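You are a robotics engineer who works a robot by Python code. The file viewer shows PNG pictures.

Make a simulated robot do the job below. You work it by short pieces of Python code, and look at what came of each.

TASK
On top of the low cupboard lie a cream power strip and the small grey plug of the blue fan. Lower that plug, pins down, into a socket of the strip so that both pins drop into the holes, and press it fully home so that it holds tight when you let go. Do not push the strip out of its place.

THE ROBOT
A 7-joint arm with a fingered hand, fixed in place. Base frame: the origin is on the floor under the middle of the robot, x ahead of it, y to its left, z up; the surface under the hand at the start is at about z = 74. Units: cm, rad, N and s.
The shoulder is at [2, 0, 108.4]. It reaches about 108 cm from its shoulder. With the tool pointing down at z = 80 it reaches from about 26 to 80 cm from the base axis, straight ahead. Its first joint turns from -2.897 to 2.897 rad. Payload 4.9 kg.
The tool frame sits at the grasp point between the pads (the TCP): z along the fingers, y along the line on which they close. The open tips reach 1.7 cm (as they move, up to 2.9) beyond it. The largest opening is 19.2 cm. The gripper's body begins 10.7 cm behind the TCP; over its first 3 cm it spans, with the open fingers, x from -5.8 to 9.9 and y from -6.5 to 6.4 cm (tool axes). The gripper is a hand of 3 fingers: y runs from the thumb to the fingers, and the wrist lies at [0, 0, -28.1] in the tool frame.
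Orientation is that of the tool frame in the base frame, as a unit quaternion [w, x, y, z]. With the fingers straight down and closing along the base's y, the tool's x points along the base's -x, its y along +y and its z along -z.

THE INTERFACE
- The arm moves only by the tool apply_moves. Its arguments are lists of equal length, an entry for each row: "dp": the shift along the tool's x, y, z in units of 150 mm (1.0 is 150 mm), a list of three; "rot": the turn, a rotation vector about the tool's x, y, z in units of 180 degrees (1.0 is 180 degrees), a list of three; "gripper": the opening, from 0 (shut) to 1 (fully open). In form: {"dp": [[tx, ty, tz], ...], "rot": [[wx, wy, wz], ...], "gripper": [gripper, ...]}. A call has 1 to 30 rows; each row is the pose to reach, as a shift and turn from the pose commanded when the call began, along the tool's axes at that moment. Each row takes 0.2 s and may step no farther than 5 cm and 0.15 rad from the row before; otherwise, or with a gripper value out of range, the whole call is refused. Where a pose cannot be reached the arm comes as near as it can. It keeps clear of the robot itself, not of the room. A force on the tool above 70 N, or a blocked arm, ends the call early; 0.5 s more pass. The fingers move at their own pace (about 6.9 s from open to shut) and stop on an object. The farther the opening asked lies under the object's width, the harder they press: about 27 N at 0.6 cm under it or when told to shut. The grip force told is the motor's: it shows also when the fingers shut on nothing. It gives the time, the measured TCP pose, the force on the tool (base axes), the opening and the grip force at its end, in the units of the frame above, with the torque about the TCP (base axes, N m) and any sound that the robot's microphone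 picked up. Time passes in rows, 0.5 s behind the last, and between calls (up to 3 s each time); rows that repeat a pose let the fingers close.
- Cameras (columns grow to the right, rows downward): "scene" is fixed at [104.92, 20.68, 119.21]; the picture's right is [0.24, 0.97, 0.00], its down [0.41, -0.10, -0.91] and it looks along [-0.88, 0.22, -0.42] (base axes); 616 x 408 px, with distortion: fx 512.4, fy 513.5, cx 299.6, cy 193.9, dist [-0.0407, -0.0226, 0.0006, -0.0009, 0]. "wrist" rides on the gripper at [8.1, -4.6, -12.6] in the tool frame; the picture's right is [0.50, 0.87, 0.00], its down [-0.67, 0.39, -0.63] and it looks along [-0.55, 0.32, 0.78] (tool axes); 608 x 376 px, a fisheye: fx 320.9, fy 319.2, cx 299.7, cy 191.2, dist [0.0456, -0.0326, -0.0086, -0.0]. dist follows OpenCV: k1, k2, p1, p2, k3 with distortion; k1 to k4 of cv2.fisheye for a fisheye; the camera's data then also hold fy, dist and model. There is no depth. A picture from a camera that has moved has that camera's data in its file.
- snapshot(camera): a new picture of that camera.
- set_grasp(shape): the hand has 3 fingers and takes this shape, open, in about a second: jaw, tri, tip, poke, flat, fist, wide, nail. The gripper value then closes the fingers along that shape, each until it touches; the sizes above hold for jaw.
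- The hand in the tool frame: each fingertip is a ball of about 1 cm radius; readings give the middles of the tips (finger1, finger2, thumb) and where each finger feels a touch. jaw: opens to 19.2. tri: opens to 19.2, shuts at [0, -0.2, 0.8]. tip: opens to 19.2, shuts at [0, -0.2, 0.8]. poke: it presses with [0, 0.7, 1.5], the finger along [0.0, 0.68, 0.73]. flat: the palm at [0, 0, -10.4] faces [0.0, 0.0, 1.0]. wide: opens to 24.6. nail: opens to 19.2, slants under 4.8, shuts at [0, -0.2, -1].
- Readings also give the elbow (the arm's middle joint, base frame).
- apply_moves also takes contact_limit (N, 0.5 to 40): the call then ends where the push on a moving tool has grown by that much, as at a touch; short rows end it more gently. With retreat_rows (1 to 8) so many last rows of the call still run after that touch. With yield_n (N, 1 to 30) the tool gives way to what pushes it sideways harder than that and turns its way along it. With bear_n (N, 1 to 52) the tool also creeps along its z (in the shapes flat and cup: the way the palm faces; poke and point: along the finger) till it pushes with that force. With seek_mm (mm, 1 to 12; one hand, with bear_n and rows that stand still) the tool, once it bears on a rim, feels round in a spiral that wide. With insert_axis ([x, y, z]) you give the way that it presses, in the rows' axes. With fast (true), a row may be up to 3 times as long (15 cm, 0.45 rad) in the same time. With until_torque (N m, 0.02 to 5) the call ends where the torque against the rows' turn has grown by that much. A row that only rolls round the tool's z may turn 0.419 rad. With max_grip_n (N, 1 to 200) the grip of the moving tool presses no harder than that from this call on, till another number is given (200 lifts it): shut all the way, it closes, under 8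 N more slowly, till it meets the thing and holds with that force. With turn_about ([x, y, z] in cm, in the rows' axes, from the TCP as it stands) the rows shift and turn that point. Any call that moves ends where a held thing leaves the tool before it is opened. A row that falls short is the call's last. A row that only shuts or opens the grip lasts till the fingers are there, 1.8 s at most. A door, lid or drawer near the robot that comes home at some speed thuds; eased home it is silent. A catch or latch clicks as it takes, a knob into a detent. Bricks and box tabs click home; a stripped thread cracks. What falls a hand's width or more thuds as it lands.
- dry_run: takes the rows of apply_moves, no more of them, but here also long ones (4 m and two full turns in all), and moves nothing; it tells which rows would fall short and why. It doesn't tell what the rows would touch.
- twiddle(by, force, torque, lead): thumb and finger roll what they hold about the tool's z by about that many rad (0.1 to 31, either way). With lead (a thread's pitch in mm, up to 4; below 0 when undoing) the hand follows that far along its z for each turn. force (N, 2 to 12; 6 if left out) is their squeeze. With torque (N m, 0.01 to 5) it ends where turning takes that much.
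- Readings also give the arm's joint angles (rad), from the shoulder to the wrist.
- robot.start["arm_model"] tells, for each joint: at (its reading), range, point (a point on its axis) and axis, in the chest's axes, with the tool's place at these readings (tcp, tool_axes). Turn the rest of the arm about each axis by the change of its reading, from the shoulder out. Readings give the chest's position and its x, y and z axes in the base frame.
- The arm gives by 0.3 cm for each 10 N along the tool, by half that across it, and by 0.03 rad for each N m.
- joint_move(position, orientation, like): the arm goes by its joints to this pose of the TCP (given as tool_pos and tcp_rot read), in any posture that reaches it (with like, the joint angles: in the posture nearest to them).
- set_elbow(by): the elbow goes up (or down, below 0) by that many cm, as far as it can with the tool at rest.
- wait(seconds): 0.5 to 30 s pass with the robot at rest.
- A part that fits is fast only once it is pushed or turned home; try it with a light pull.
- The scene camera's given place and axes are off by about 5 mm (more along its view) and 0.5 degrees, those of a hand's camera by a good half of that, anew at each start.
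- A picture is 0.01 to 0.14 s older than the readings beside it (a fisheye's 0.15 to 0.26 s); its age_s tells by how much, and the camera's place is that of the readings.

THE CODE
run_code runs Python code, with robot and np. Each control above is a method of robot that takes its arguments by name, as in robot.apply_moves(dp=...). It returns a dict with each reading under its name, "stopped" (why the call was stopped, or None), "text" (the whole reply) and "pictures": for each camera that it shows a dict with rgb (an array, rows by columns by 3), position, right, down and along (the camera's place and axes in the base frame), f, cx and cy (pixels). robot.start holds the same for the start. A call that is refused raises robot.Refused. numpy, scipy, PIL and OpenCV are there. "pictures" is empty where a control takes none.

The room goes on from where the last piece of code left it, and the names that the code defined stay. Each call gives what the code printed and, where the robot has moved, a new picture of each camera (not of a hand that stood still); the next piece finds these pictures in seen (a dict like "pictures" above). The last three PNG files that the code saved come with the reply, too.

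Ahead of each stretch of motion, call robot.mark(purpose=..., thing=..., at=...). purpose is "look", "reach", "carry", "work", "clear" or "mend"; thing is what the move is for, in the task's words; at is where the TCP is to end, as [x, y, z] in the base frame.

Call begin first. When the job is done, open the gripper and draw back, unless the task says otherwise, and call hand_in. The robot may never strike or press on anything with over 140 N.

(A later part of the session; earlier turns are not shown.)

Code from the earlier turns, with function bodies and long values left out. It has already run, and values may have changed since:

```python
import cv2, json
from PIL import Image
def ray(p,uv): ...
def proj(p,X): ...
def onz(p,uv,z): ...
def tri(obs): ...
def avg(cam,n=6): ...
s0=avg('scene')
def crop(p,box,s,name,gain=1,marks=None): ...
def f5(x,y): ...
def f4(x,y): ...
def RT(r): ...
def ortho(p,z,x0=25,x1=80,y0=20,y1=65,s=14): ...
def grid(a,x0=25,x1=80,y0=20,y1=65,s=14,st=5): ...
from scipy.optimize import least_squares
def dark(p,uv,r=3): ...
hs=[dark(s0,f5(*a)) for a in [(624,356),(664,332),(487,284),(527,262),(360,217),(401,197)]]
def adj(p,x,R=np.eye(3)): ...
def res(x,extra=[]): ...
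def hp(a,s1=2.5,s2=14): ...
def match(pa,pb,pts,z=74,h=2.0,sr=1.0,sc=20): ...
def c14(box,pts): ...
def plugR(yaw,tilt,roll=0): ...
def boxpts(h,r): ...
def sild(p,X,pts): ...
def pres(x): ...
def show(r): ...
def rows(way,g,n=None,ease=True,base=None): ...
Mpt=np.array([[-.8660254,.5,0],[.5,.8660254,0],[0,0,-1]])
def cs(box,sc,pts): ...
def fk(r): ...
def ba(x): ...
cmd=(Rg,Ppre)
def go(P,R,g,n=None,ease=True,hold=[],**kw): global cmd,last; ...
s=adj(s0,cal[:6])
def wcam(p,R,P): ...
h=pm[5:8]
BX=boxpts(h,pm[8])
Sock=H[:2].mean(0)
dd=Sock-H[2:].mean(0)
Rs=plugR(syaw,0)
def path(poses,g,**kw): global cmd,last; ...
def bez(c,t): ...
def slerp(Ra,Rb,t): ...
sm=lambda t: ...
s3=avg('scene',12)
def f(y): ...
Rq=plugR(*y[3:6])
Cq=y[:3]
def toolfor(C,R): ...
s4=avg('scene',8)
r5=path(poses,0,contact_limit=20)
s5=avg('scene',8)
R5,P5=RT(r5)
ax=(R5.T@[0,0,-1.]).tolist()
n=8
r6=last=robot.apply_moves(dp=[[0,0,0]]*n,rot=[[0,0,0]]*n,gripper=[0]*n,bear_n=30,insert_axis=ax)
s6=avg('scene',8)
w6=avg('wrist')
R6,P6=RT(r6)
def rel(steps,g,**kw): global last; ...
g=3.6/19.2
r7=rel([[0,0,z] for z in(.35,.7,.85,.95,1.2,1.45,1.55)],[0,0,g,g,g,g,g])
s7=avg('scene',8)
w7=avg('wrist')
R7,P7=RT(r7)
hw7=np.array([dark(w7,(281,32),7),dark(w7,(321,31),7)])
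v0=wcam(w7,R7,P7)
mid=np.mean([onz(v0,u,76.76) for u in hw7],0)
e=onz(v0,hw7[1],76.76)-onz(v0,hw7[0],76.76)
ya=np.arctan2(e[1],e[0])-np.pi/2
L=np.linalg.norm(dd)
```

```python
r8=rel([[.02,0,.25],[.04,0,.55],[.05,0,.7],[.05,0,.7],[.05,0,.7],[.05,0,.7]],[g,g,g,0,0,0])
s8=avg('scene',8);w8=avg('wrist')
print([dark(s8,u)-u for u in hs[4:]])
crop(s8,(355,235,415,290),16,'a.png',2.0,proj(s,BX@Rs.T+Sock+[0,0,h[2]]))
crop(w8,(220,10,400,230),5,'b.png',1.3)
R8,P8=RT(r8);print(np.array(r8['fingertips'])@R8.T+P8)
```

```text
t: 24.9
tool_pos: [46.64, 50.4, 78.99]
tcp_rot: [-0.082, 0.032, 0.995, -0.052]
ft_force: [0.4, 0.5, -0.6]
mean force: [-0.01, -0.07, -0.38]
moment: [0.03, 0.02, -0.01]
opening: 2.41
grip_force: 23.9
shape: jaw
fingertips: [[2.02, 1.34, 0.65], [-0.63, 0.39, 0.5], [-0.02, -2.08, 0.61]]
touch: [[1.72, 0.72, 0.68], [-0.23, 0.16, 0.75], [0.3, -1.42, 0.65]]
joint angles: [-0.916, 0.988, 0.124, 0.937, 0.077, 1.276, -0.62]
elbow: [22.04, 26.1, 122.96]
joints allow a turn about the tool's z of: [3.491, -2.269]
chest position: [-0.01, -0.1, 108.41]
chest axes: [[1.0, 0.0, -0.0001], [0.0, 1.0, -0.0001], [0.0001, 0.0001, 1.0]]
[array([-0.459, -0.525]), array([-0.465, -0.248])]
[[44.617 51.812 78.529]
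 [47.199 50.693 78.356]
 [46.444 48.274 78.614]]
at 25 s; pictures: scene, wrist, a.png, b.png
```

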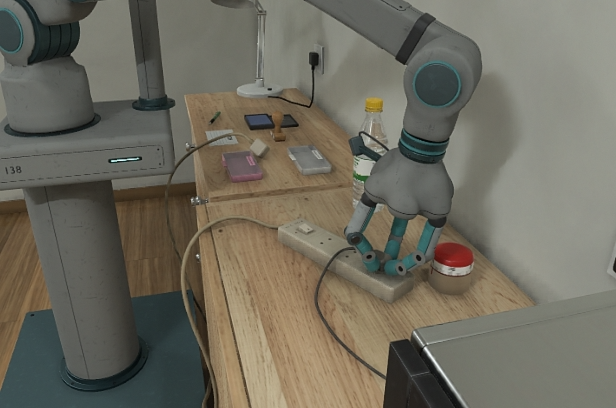

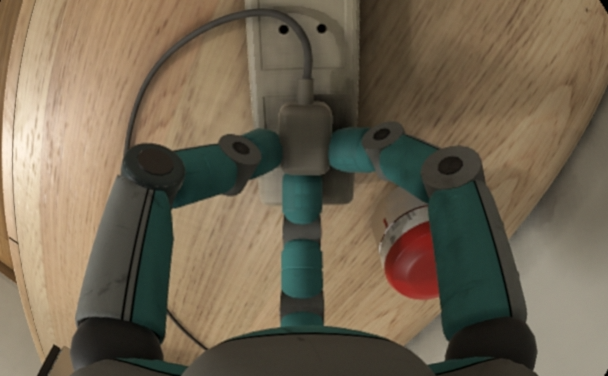

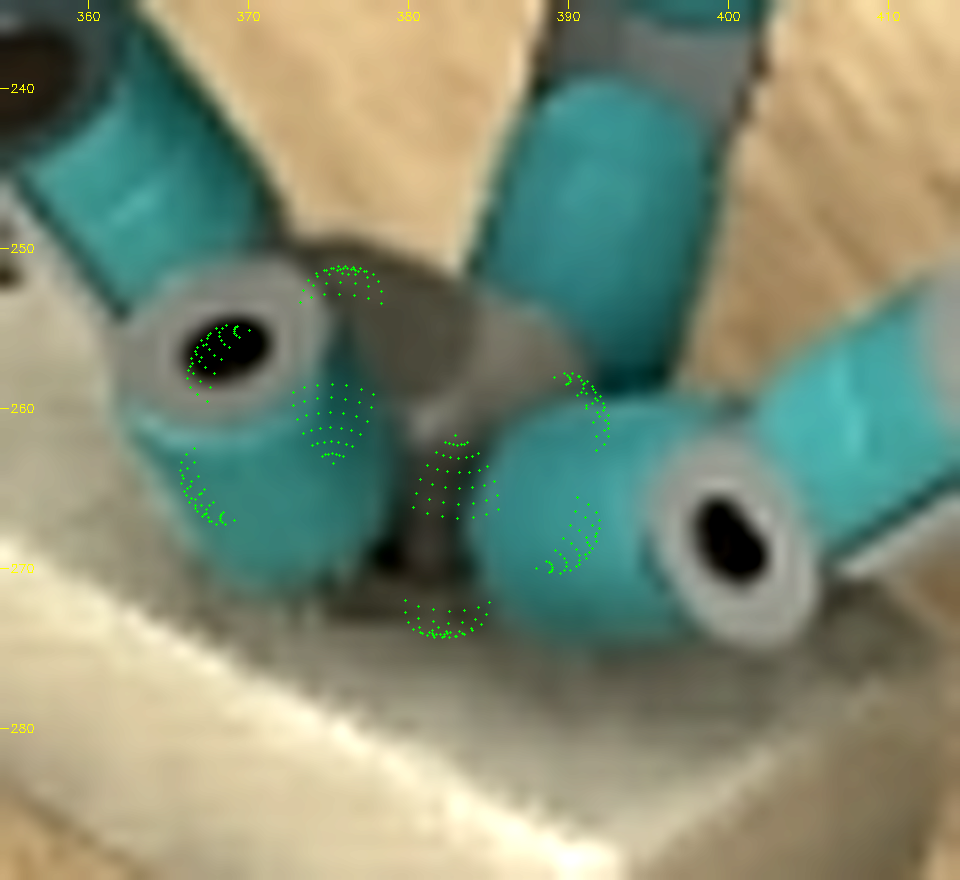

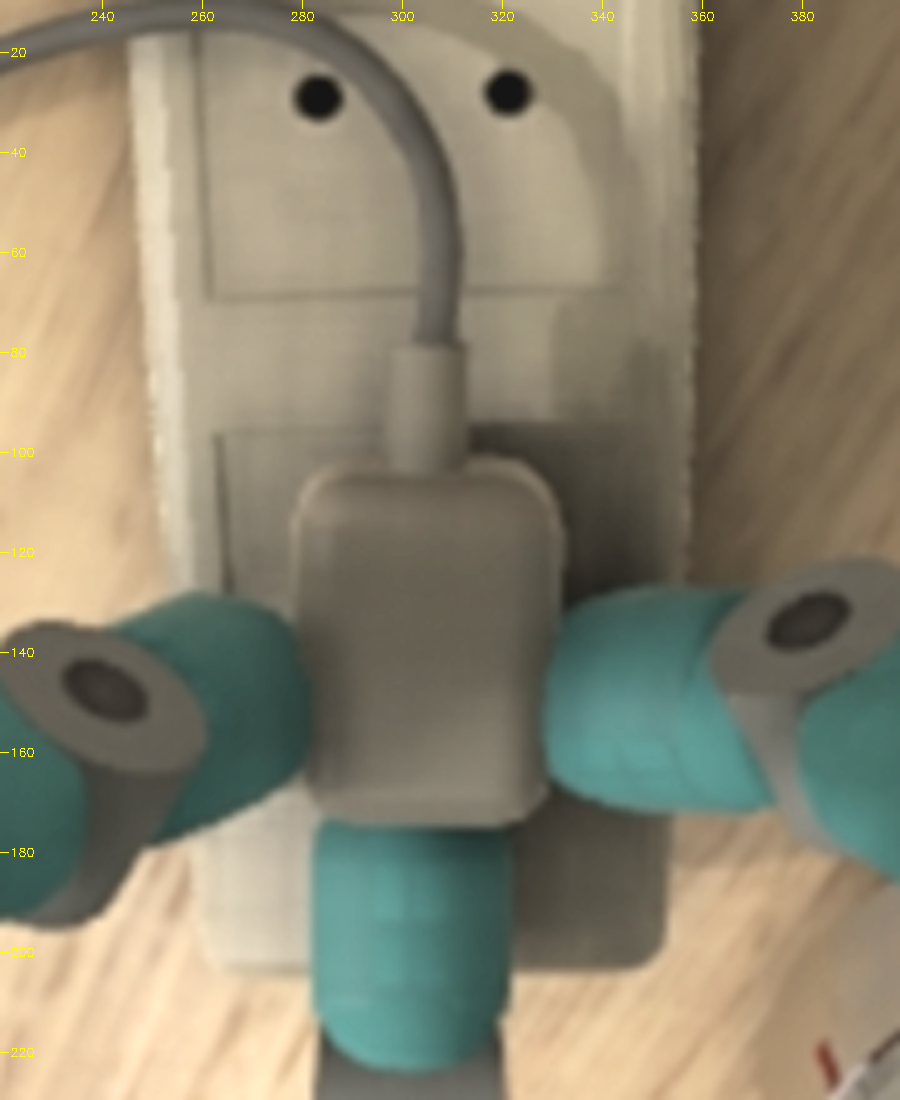

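```python
robot.mark(purpose='work',thing='press the grey plug fully home',at=[46.6,50.4,78.6])
zs=np.linspace(0,1.8,11)[1:].tolist()+[1.8]
r9=rel([[-.04*z,-.03*z,-z] for z in zs],0,contact_limit=36)
s9=avg('scene',8);w9=avg('wrist')
print([dark(s9,u)-u for u in hs[4:]])
crop(s9,(355,235,415,290),16,'a.png',2.0,proj(s,BX@Rs.T+Sock+[0,0,h[2]]))
crop(w9,(220,10,400,230),5,'b.png',1.3)
R9,P9=RT(r9);print(np.array(r9['fingertips'])@R9.T+P9)
```

```text
t: 27.3
tool_pos: [46.75, 50.44, 78.45]
tcp_rot: [-0.084, 0.031, 0.995, -0.051]
ft_force: [-0.6, -2.4, 22.6]
moment: [-0.12, 0.26, 0.02]
opening: 2.62
grip_force: 26.9
shape: jaw
fingertips: [[1.95, 1.13, 0.65], [-0.5, 0.29, 0.39], [-0.02, -2.08, 0.61]]
touch: [[1.74, 0.54, 0.63], [-0.05, -0.16, 0.45], [0.28, -1.6, 0.63]]
joint angles: [-0.915, 1.007, 0.12, 0.918, 0.08, 1.278, -0.623]
elbow: [22.37, 26.46, 122.0]
joints allow a turn about the tool's z of: [3.491, -2.269]
chest position: [-0.04, -0.12, 108.41]
chest axes: [[1.0, 0.0, 0.0002], [0.0, 1.0, 0.0002], [-0.0002, -0.0002, 1.0]]
[array([-0.467, -0.521]), array([-0.283, -0.287])]
[[44.781 51.636 78.012]
 [47.191 50.655 77.955]
 [46.555 48.315 78.07 ]]
at 27 s; pictures: scene, wrist, a.png, b.png
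```

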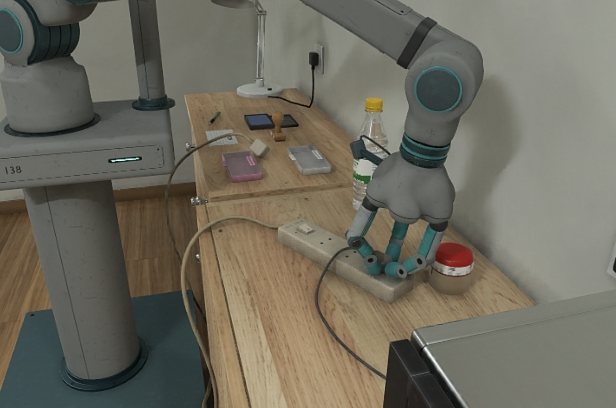

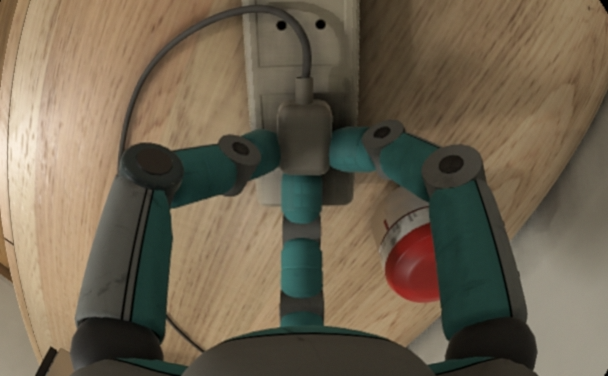

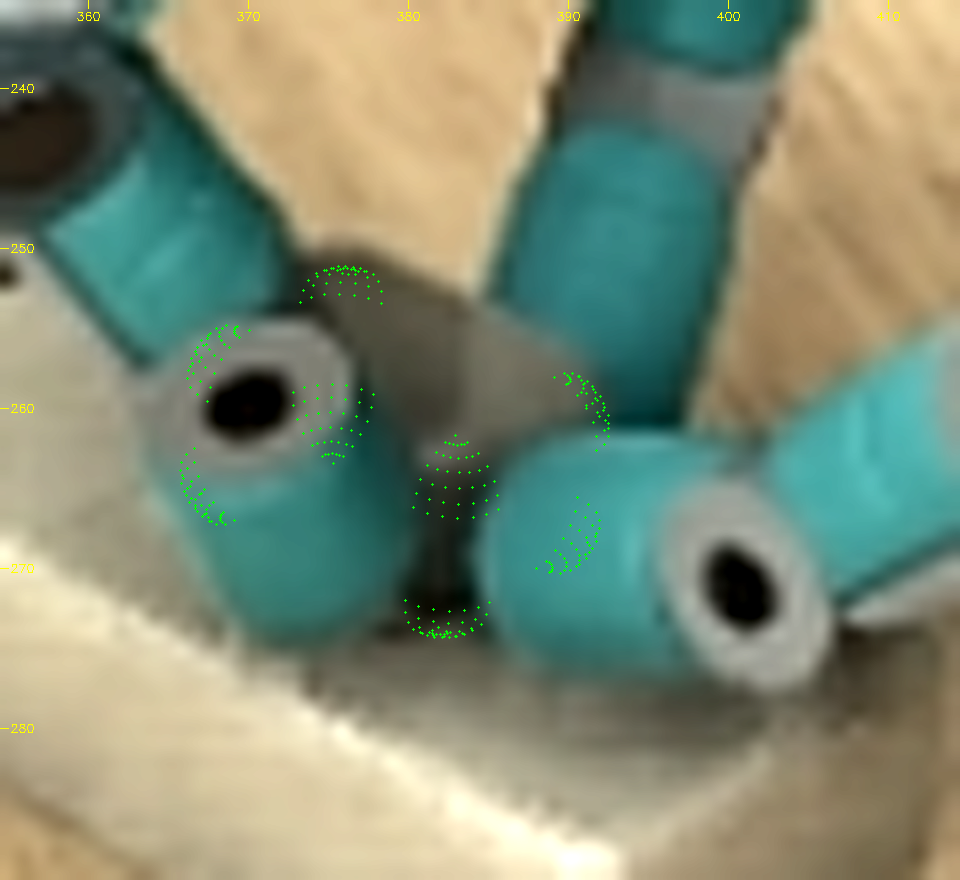

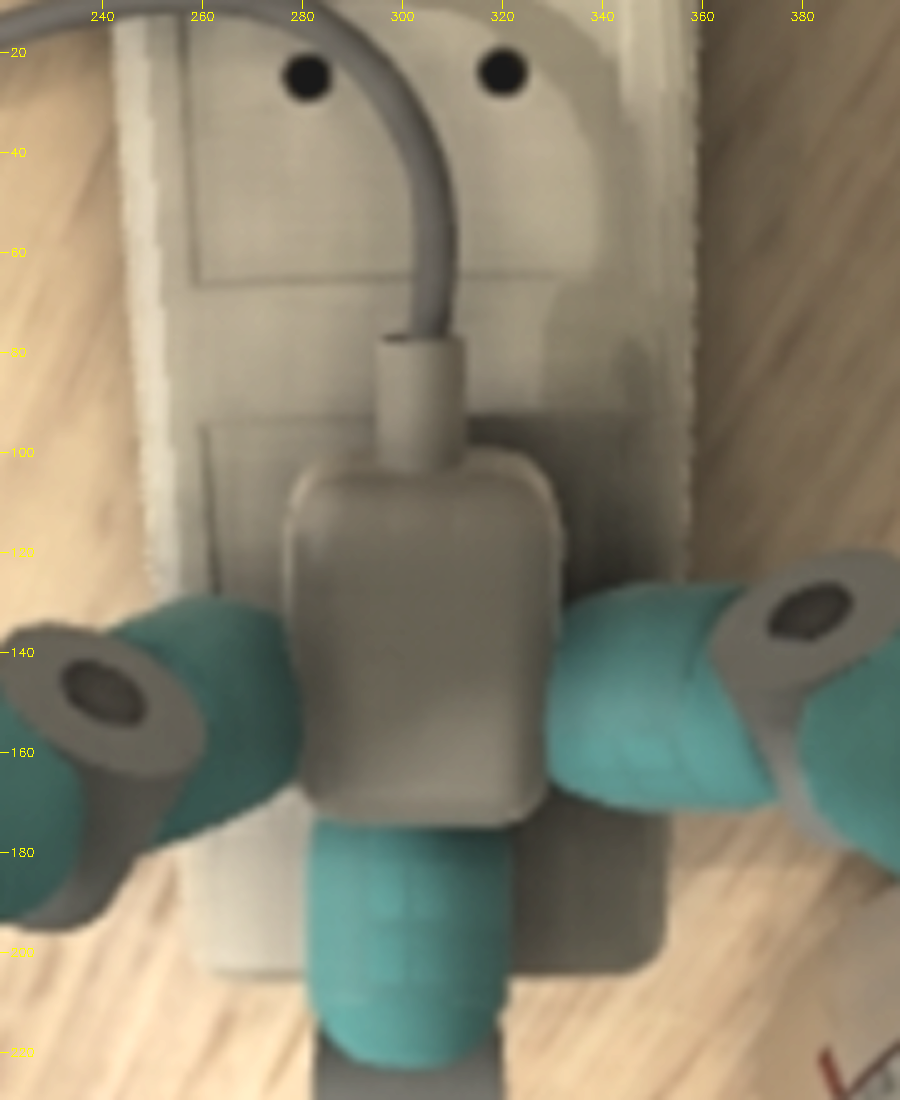

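```python
from scipy.ndimage import map_coordinates as mc
def shift(a,b,box):
    A=a['rgb'].astype(float).mean(2);Bq=b['rgb'].astype(float).mean(2)
    A=A-cv2.GaussianBlur(A,(0,0),2.5);Bq=Bq-cv2.GaussianBlur(Bq,(0,0),2.5)
    Y,X=np.mgrid[box[1]:box[3],box[0]:box[2]]
    return least_squares(lambda x:(mc(Bq,[Y+x[1],X+x[0]],order=3)-x[2]*A[Y,X]).ravel(),[0.1,0.1,1],diff_step=1e-3).x[:2]
def topedge(p,xs,y0,y1):
    G=p['rgb'].astype(float)[...,0];o=[]
    for x in xs:
        c=G[y0:y1,x];d=-np.diff(c);i=d.argmax();w_=np.clip(d[i-2:i+3],0,None);o.append(y0+.5+(w_*np.arange(i-2,i+3)).sum()/w_.sum())
    return np.c_[xs,o]
e3=topedge(s3,np.arange(378,384),230,246);print('hover resid',sild(s,BX@Rq.T+Cq,e3).mean())
for nm,p in(('4',s4),('5',s5),('6',s6),('7',s7),('8',s8),('9',s9)):
    sh=shift(s0,p,(380,283,402,296));e=topedge(p,np.arange(378,383),238,260)-sh
    gp=least_squares(lambda z:sild(s,BX@Rs.T+Sock+[0,0,h[2]+z[0]],e),[.2]).x
    print(nm,sh,gp)
ims=[cv2.resize(p['rgb'][240:305,355:420],None,fx=7,fy=7,interpolation=cv2.INTER_CUBIC) for p in(s0,s5,s6,s7,s8,s9)]
Image.fromarray(np.vstack([np.hstack(ims[:3]),np.hstack(ims[3:])])).save('a.png')
```

```text
hover resid -0.3930882396519119
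4 [0.06  0.168] [1.244]
5 [0.189 0.295] [0.366]
6 [1.422 0.54 ] [0.327]
7 [0.613 0.345] [0.278]
8 [-0.369 -0.399] [0.354]
9 [-0.36 -0.39] [0.23]
at 27 s; pictures: a.png
```

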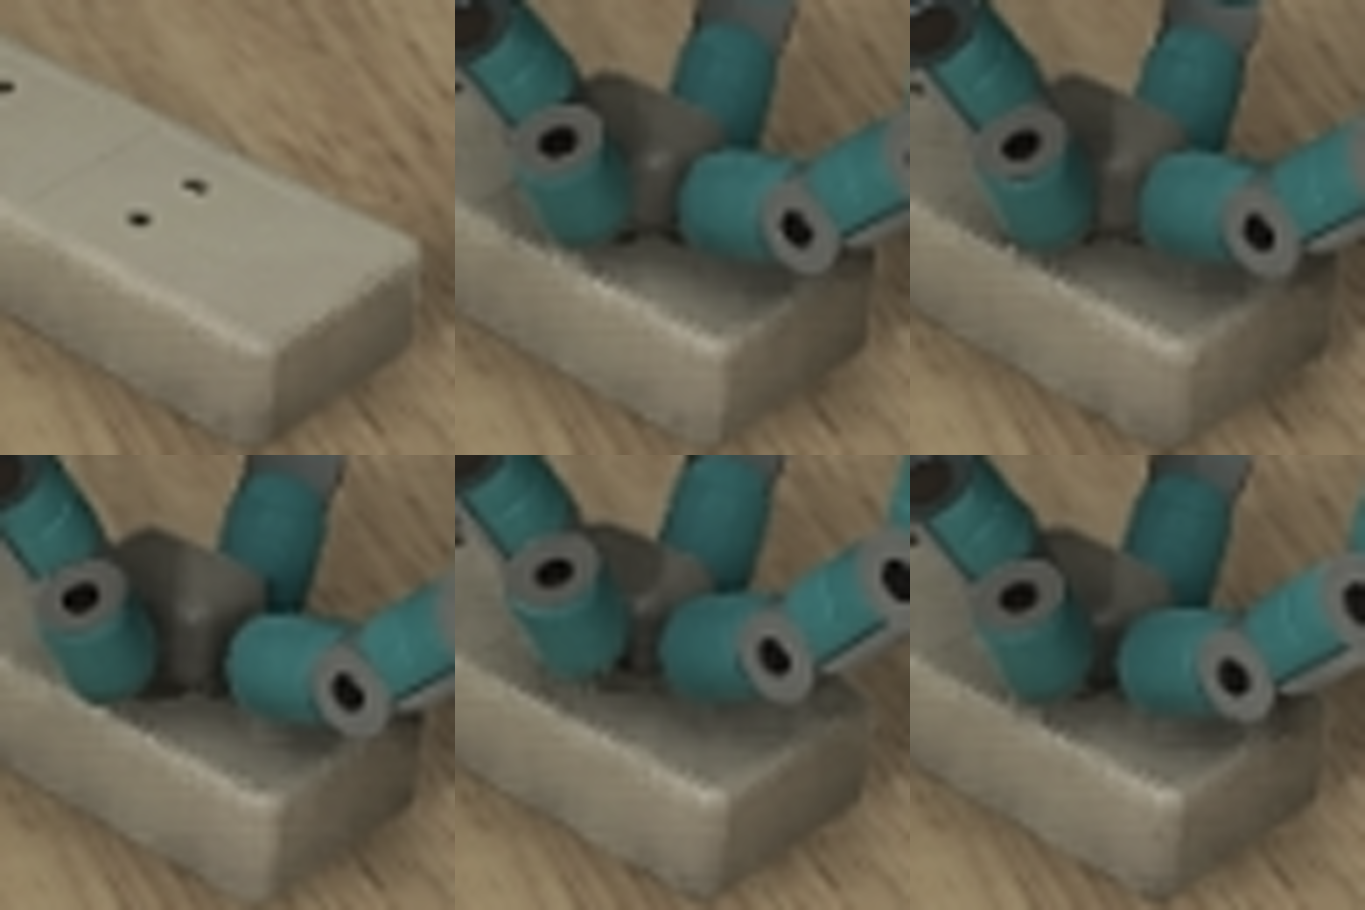

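```python
Rc=cmd[0];Pc=np.array([46.57,50.36,77.2]);cmd=(Rc,Pc)
Rup=Rs@Mpt;Ptop=np.array([45.2,49.7,81.6])
robot.mark(purpose='reach',thing='top of the grey plug, to press it home',at=Ptop.tolist())
g=3.8/19.2
poses=[(Pc+[.04*min(z,1.3),.03*min(z,1.3),z],Rc) for z in(.55,1.1,1.3,1.42,1.8,2.5,3.2)];G=[0,0]+[g]*5
Pa=poses[-1][0]
for t,z,gg in((.08,81.0,g),(.25,81.5,g),(.48,81.8,0),(.7,81.9,0),(.87,81.85,0),(.97,81.75,0),(1,81.65,0),(1,81.6,0)):
    P=Pa+(Ptop-Pa)*t;P[2]=z;poses.append((P,slerp(Rc,Rup,t)));G.append(gg)
r10=path(poses,G)
s10=avg('scene',10);w10=avg('wrist')
R10,P10=RT(r10);print(np.array(r10['fingertips'])@R10.T+P10)
sh=shift(s0,s10,(380,283,402,296));print(sh)
crop(s10,(350,230,410,290),16,'a.png',1.6,proj(s,BX@Rs.T+Sock+[0,0,h[2]])+sh)
crop(w10,(220,10,400,230),5,'b.png',1.3)
```

```text
every row is in reach
fingertips at the last pose, as now bent (base frame): [[43.2, 50.9, 81.0], [45.6, 49.9, 81.2], [45.0, 47.5, 81.0]]
t: 30.8
tool_pos: [45.12, 49.52, 81.57]
tcp_rot: [-0.004, 0.02, 1.0, 0.001]
ft_force: [0.0, 0.7, -0.5]
moment: [-0.02, -0.04, 0.0]
opening: 0.02
grip_force: 2.9
shape: jaw
fingertips: [[0.75, 0.51, 0.92], [-0.87, 0.53, 0.97], [-0.02, -0.93, 0.92]]
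joint angles: [-0.956, 0.693, 0.232, 1.239, 0.007, 0.983, -0.578]
elbow: [18.16, 23.16, 130.07]
joints allow a turn about the tool's z of: [3.491, -2.443]
chest position: [-0.01, -0.1, 108.41]
chest axes: [[1.0, 0.0, -0.0001], [0.0, 1.0, -0.0001], [0.0001, 0.0001, 1.0]]
[[44.384 50.062 80.657]
 [46.003 50.017 80.594]
 [45.095 48.592 80.648]]
[-2.367 -1.229]
at 31 s; pictures: scene, wrist, a.png, b.png
```

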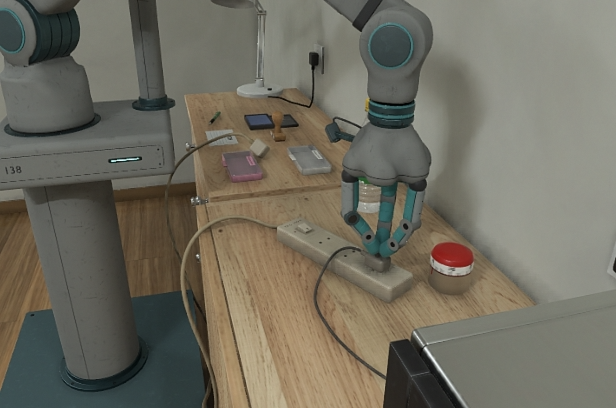

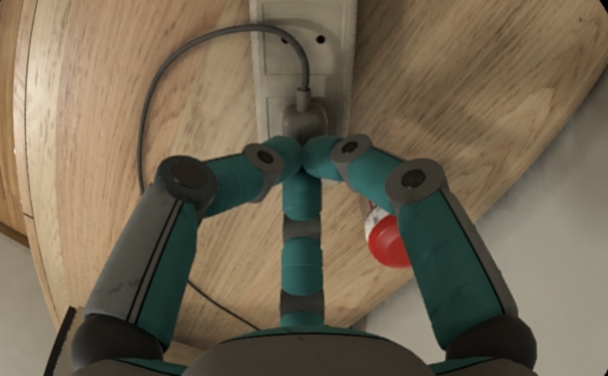

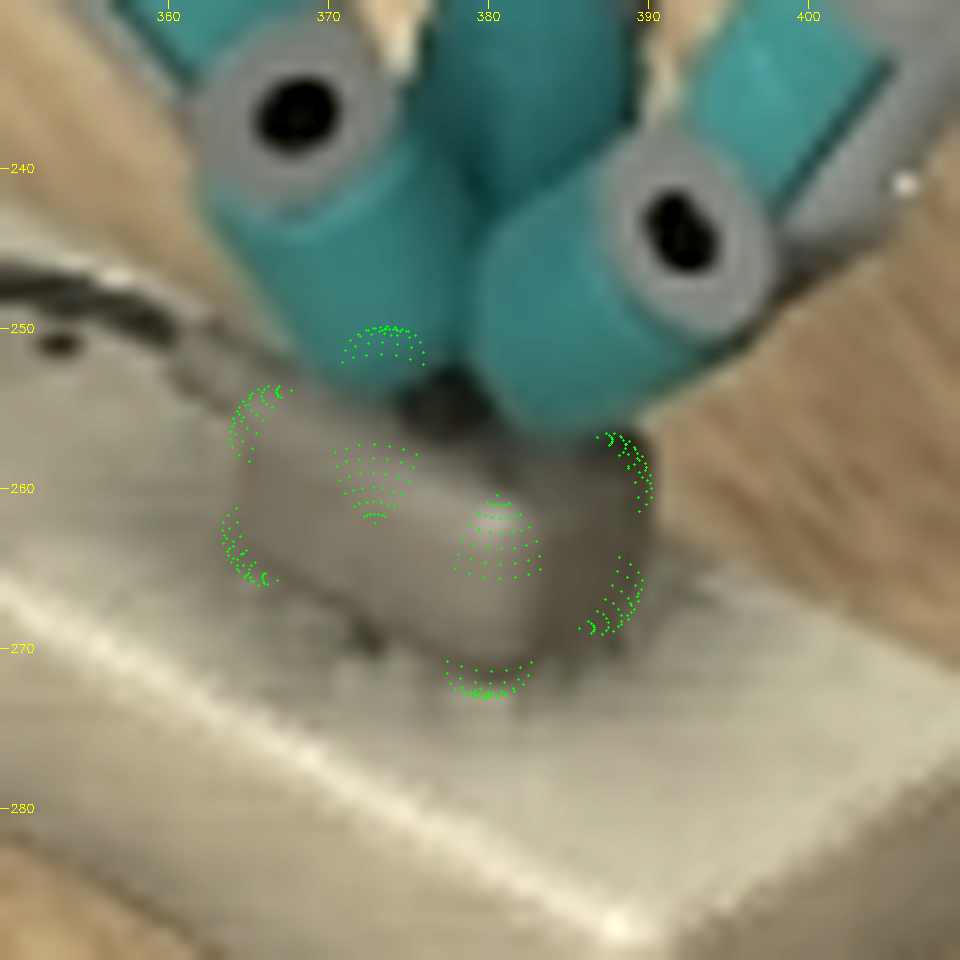

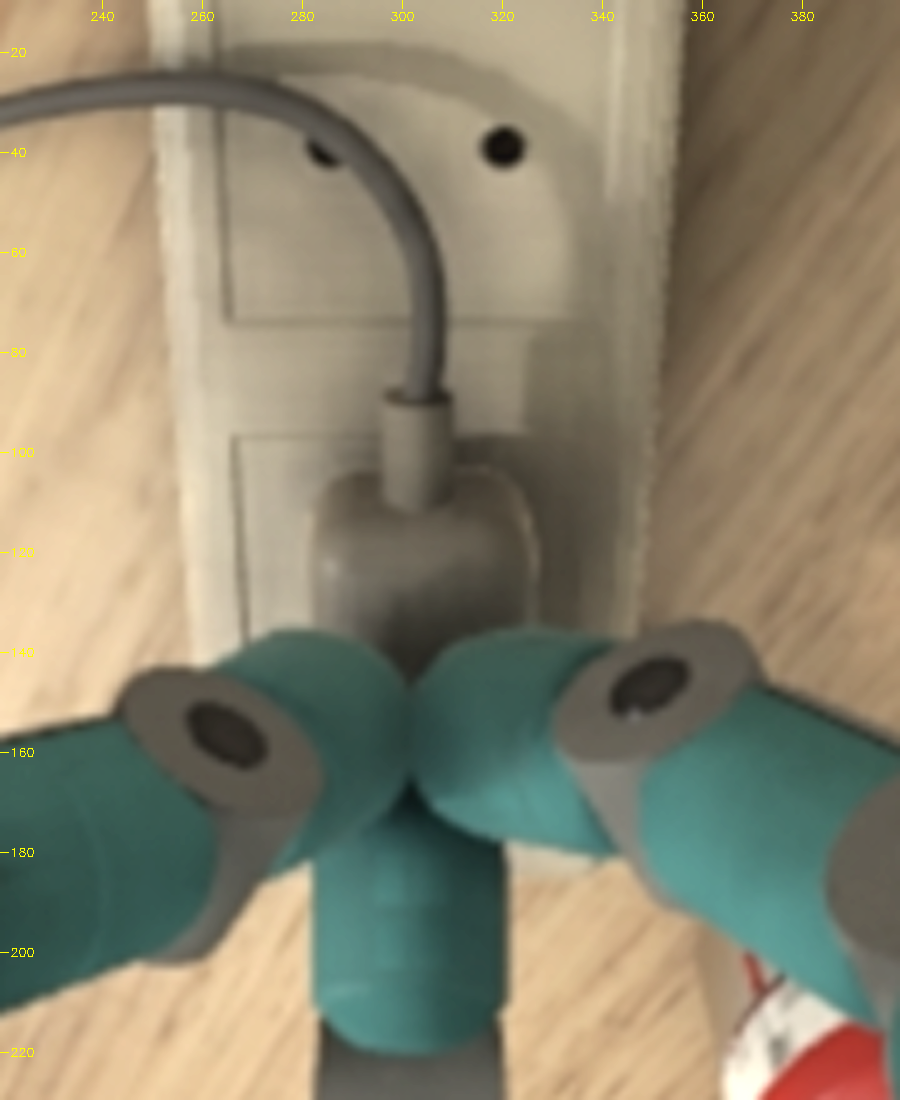

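```python
Cn=onz(s,proj(s,Sock)[0]+sh,Sock[2]);print(Cn)
robot.mark(purpose='work',thing='press the grey plug fully home',at=[45.0,49.6,80.8])
poses=[(Ptop+[-.12,-.02,-.12],Rup),(Ptop+[-.2,-.03,-.3],Rup)]+[(Ptop+[-.2-.04*(z-.5),-.03-.03*(z-.5),-z],Rup) for z in list(np.linspace(.5,2.6,10))+[2.6]]
r11=path(poses,0,contact_limit=40)
s11=avg('scene',10);w11=avg('wrist')
R11,P11=RT(r11);print(np.array(r11['fingertips'])@R11.T+P11)
sh=shift(s0,s11,(380,283,402,296));print(sh)
crop(s11,(350,230,410,290),16,'a.png',1.6,proj(s,BX@Rs.T+Sock+[0,0,h[2]])+sh)
crop(w11,(220,10,400,230),5,'b.png',1.3)
```

```text
[44.912 49.505 76.763]
every row is in reach
fingertips at the last pose, as now bent (base frame): [[44.0, 50.0, 78.1], [45.7, 50.0, 78.1], [44.8, 48.6, 78.1]]
t: 33.6
tool_pos: [45.11, 49.82, 80.85]
tcp_rot: [0.001, 0.02, 1.0, 0.004]
ft_force: [-5.8, -4.2, 32.3]
moment: [-0.18, 0.13, 0.0]
opening: 0.02
grip_force: 26.6
shape: jaw
fingertips: [[0.65, 0.26, 0.72], [-0.77, 0.31, 0.68], [-0.06, -0.81, 0.73]]
joint angles: [-0.96, 0.695, 0.241, 1.244, 0.003, 0.953, -0.574]
elbow: [18.32, 23.4, 129.54]
joints allow a turn about the tool's z of: [3.491, -2.443]
chest position: [-0.05, -0.14, 108.41]
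chest axes: [[1.0, 0.0, 0.0004], [0.0, 1.0, 0.0004], [-0.0004, -0.0004, 1.0]]
[[44.472 50.112 80.131]
 [45.893 50.104 80.174]
 [45.139 49.014 80.114]]
[-1.717 -0.826]
at 34 s; pictures: scene, wrist, a.png, b.png
```

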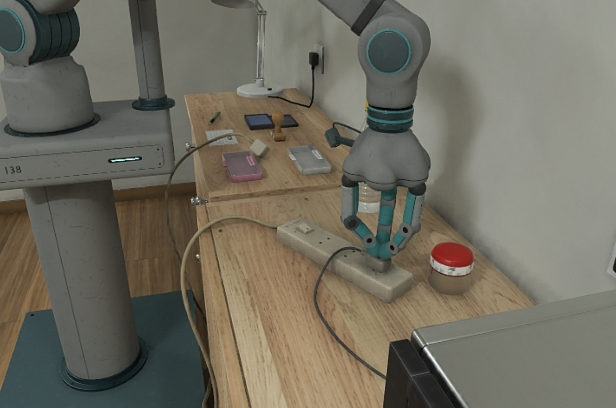

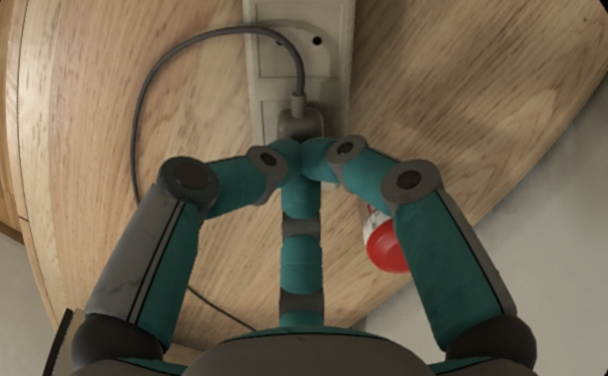

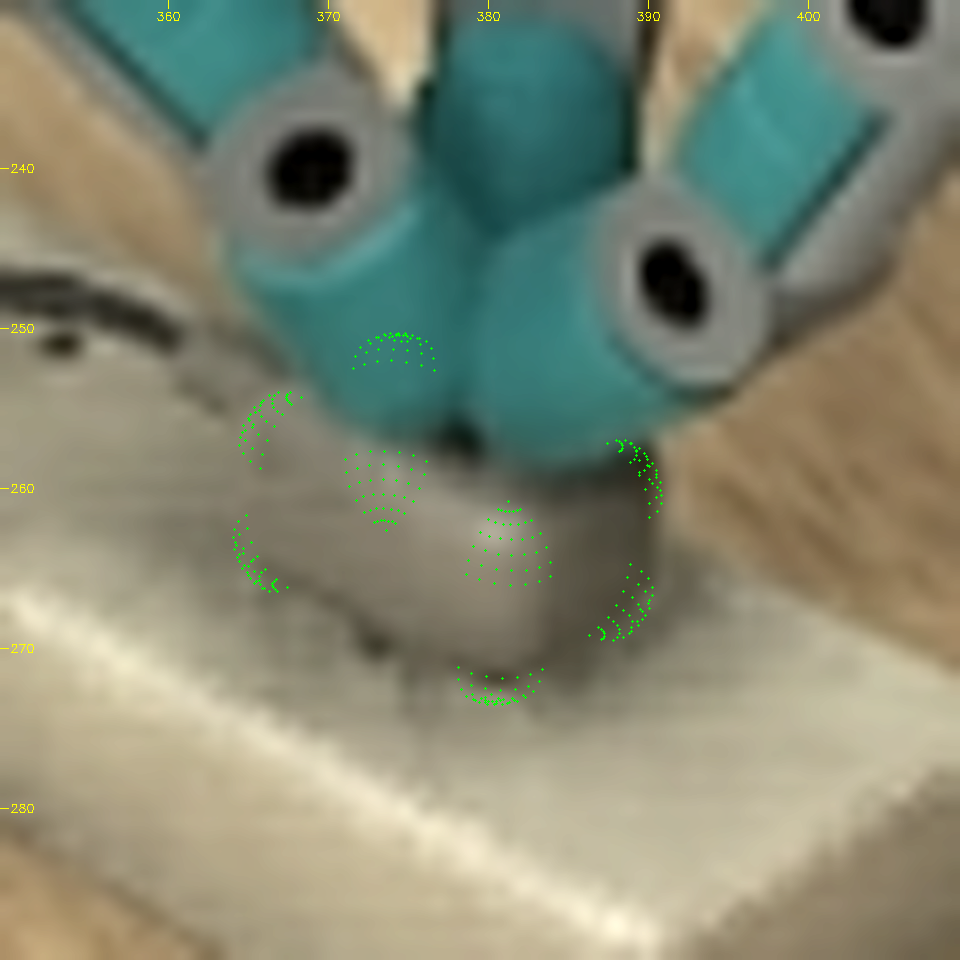

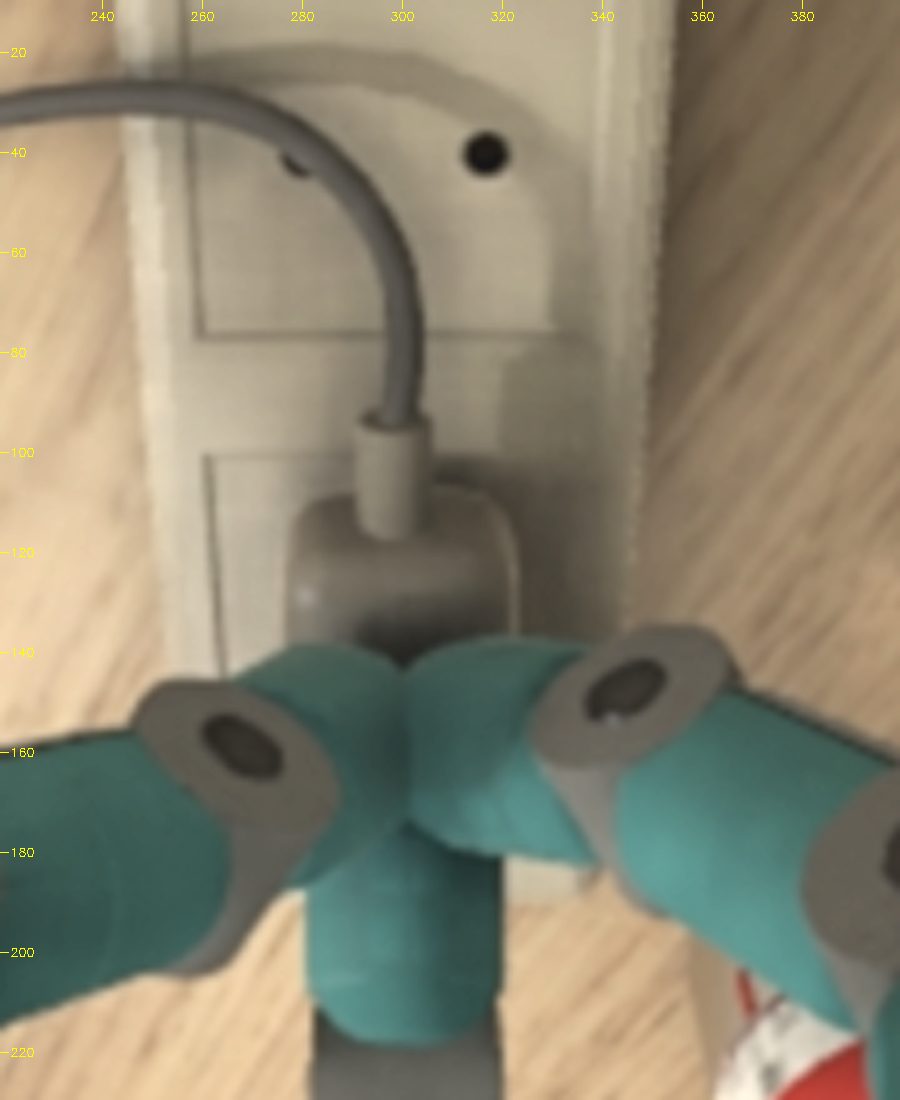

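```python
Pc=cmd[1].copy()
r12=path([(Pc+np.array([-.16,-.13,-.8])*t,Rup) for t in(.25,.5,.75,1,1,1)],0)
s12=avg('scene',10);w12=avg('wrist')
R12,P12=RT(r12);print(np.array(r12['fingertips'])@R12.T+P12)
for a,b in((s10,s11),(s11,s12)): print('strip',shift(a,b,(380,283,402,296)),'plug',shift(a,b,(376,260,390,270)),'boot',shift(a,b,(356,248,364,256)))
sh=shift(s0,s12,(380,283,402,296));print(sh)
crop(s12,(350,230,410,290),16,'a.png',1.6,proj(s,BX@Rs.T+Sock+[0,0,h[2]])+sh)
crop(w12,(220,10,400,230),5,'b.png',1.3)
```

```text
every row is in reach
fingertips at the last pose, as now bent (base frame): [[44.0, 49.7, 77.5], [45.4, 49.7, 77.5], [44.6, 48.5, 77.5]]
t: 34.9
tool_pos: [45.1, 49.83, 80.85]
tcp_rot: [0.002, 0.02, 1.0, 0.007]
ft_force: [-5.6, -7.2, 48.7]
mean force: [-6.8, -7.15, 46.2]
moment: [-0.34, 0.17, 0.0]
opening: 0.02
grip_force: 27.7
shape: jaw
fingertips: [[0.65, 0.26, 0.72], [-0.77, 0.31, 0.68], [0.02, -0.83, 0.69]]
joint angles: [-0.962, 0.691, 0.243, 1.248, 0.002, 0.948, -0.572]
elbow: [18.21, 23.44, 129.93]
joints allow a turn about the tool's z of: [3.491, -2.443]
chest position: [-0.04, -0.16, 108.35]
chest axes: [[1.0, 0.0, 0.0006], [0.0, 1.0, 0.0006], [-0.0006, -0.0006, 1.0]]
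[[44.464 50.126 80.131]
 [45.885 50.118 80.177]
 [45.05  49.011 80.148]]
strip [0.326 0.194] plug [0.407 0.637] boot [0.186 0.277]
strip [-0.    -0.009] plug [ 0.037 -0.003] boot [0.089 0.041]
[-1.743 -0.907]
at 35 s; pictures: scene, wrist, a.png, b.png
```

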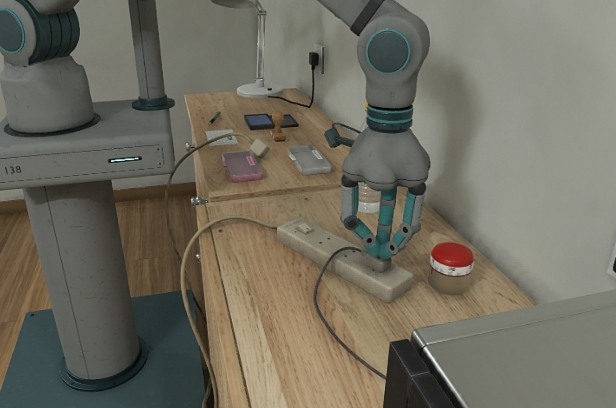

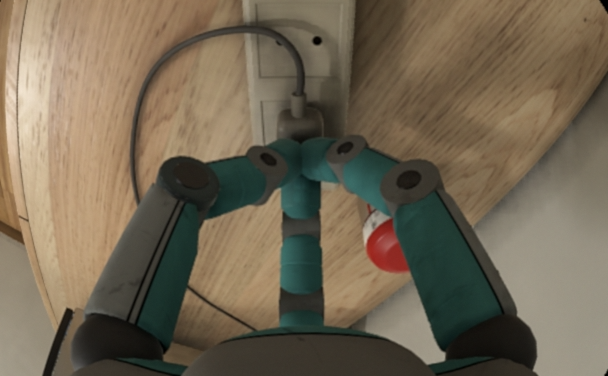

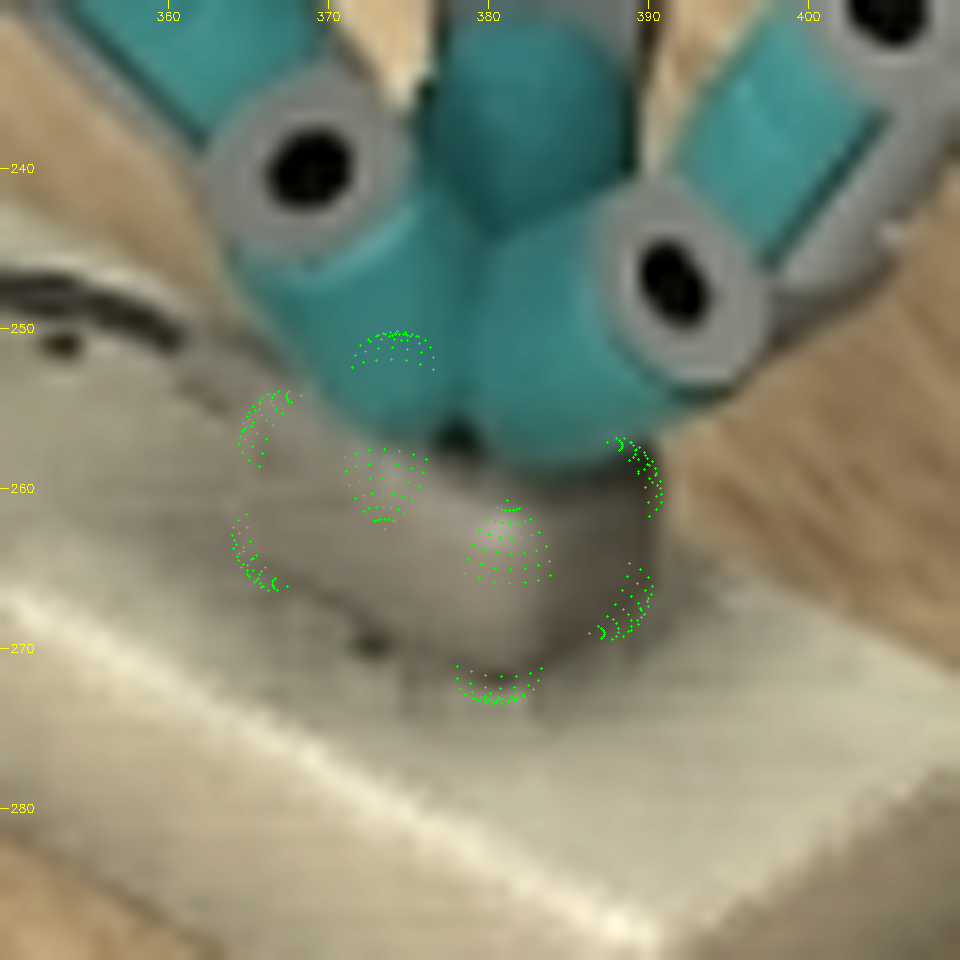

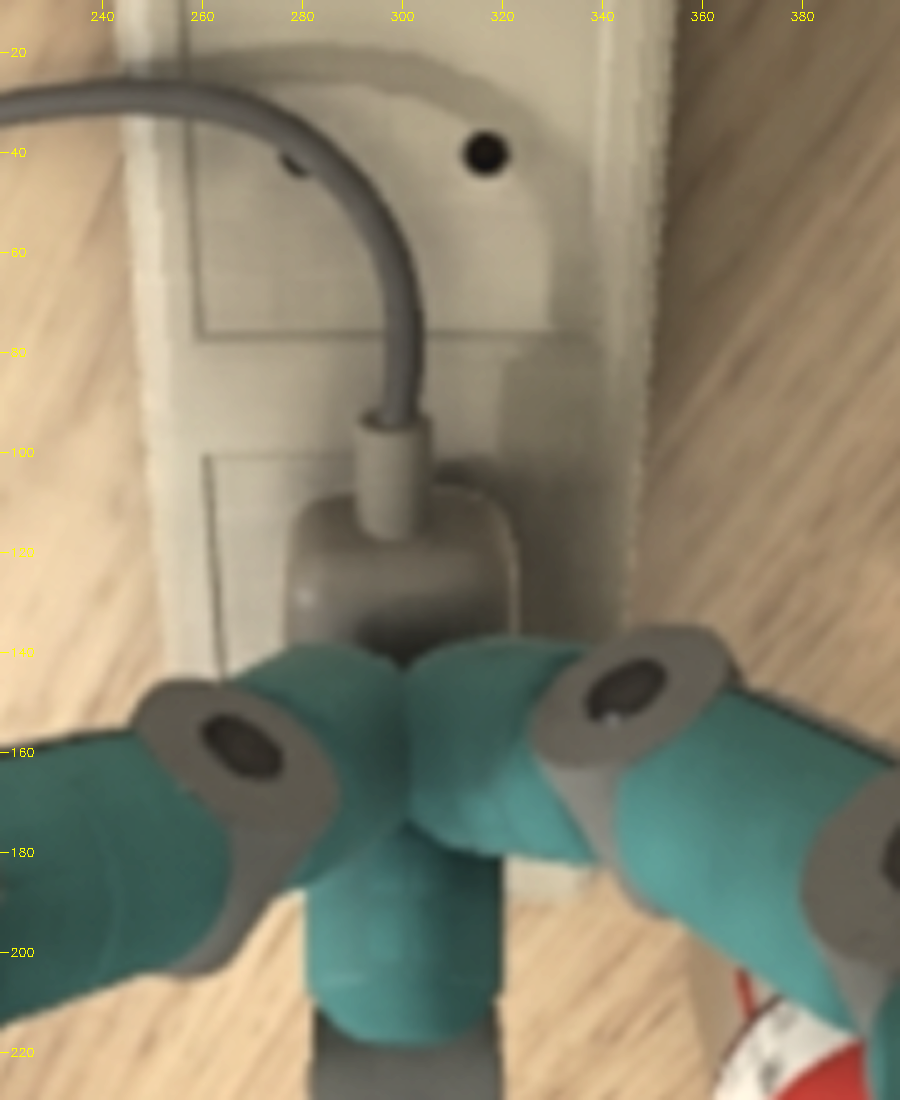

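```python
v=wcam(w10,Rup,Ptop);hr=onz(v,dark(w10,(320,39),6),76.76)
Cn=hr+plugR(np.radians(27.3),0)@[L,-.95,0]+[.05,.03,0]
print(Cn,onz(v,(304.6,125),78.4))
lat=(onz(v,(304.6,125),78.4)-Cn)@Rs[:,1];Cn=Cn+Rs[:,1]*(lat-.1);print(lat,Cn)
Pgr=Cn+Rs@[1.6,0,0];Pgr[2]=79.0
Pc=cmd[1].copy();Pu=Ptop+[-.15,0,-.2];g=4.3/19.2
robot.mark(purpose='reach',thing='grey plug, for a light test pull',at=Pgr.round(1).tolist())
poses=[(Pc+(Pu-Pc)*t,Rup) for t in(.2,.5,.8,1)];G=[0]*4
for t,z in((.05,81.6),(.15,81.65),(.3,81.65),(.45,81.6),(.6,81.5),(.75,81.4),(.88,81.2),(.97,80.9),(1,80.4),(1,79.8),(1,79.3),(1,79.0)):
    P=Pu+(Pgr-Pu)*t;P[2]=z;poses.append((P,Rup));G.append(g)
r13=path(poses,G)
s13=avg('scene',10);w13=avg('wrist')
R13,P13=RT(r13);print(np.array(r13['fingertips'])@R13.T+P13)
sh=shift(s0,s13,(380,283,402,296));print(sh)
crop(s13,(350,230,410,290),16,'a.png',1.6,proj(s,BX@Rs.T+Sock+[0,0,h[2]])+sh)
crop(w13,(220,10,400,230),5,'b.png',1.3)
```

```text
[45.042 49.629 76.76 ] [44.065 49.289 78.4  ]
0.15614765512357243 [45.016 49.679 76.76 ]
every row is in reach
fingertips at the last pose, as now bent (base frame): [[45.7, 50.7, 78.3], [47.0, 50.6, 78.3], [46.3, 49.5, 78.3]]
t: 38.5
tool_pos: [46.3, 50.33, 79.11]
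tcp_rot: [-0.001, 0.019, 1.0, 0.003]
ft_force: [0.3, -0.4, 1.2]
moment: [-0.01, -0.03, -0.01]
opening: 4.29
grip_force: 0.0
shape: jaw
fingertips: [[2.73, 1.62, 0.77], [-2.7, 1.58, 0.83], [-0.04, -3.15, 0.73]]
joint angles: [-0.949, 0.763, 0.236, 1.178, 0.005, 0.962, -0.586]
elbow: [19.52, 24.38, 127.8]
joints allow a turn about the tool's z of: [3.491, -2.443]
chest position: [0.06, 0.16, 108.46]
chest axes: [[1.0, 0.0, -0.0001], [0.0, 1.0, -0.0001], [0.0001, 0.0001, 1.0]]
[[43.632 52.057 78.355]
 [49.057 51.811 78.284]
 [46.219 47.185 78.361]]
[-2.229 -0.931]
at 38 s; pictures: scene, wrist, a.png, b.png
```

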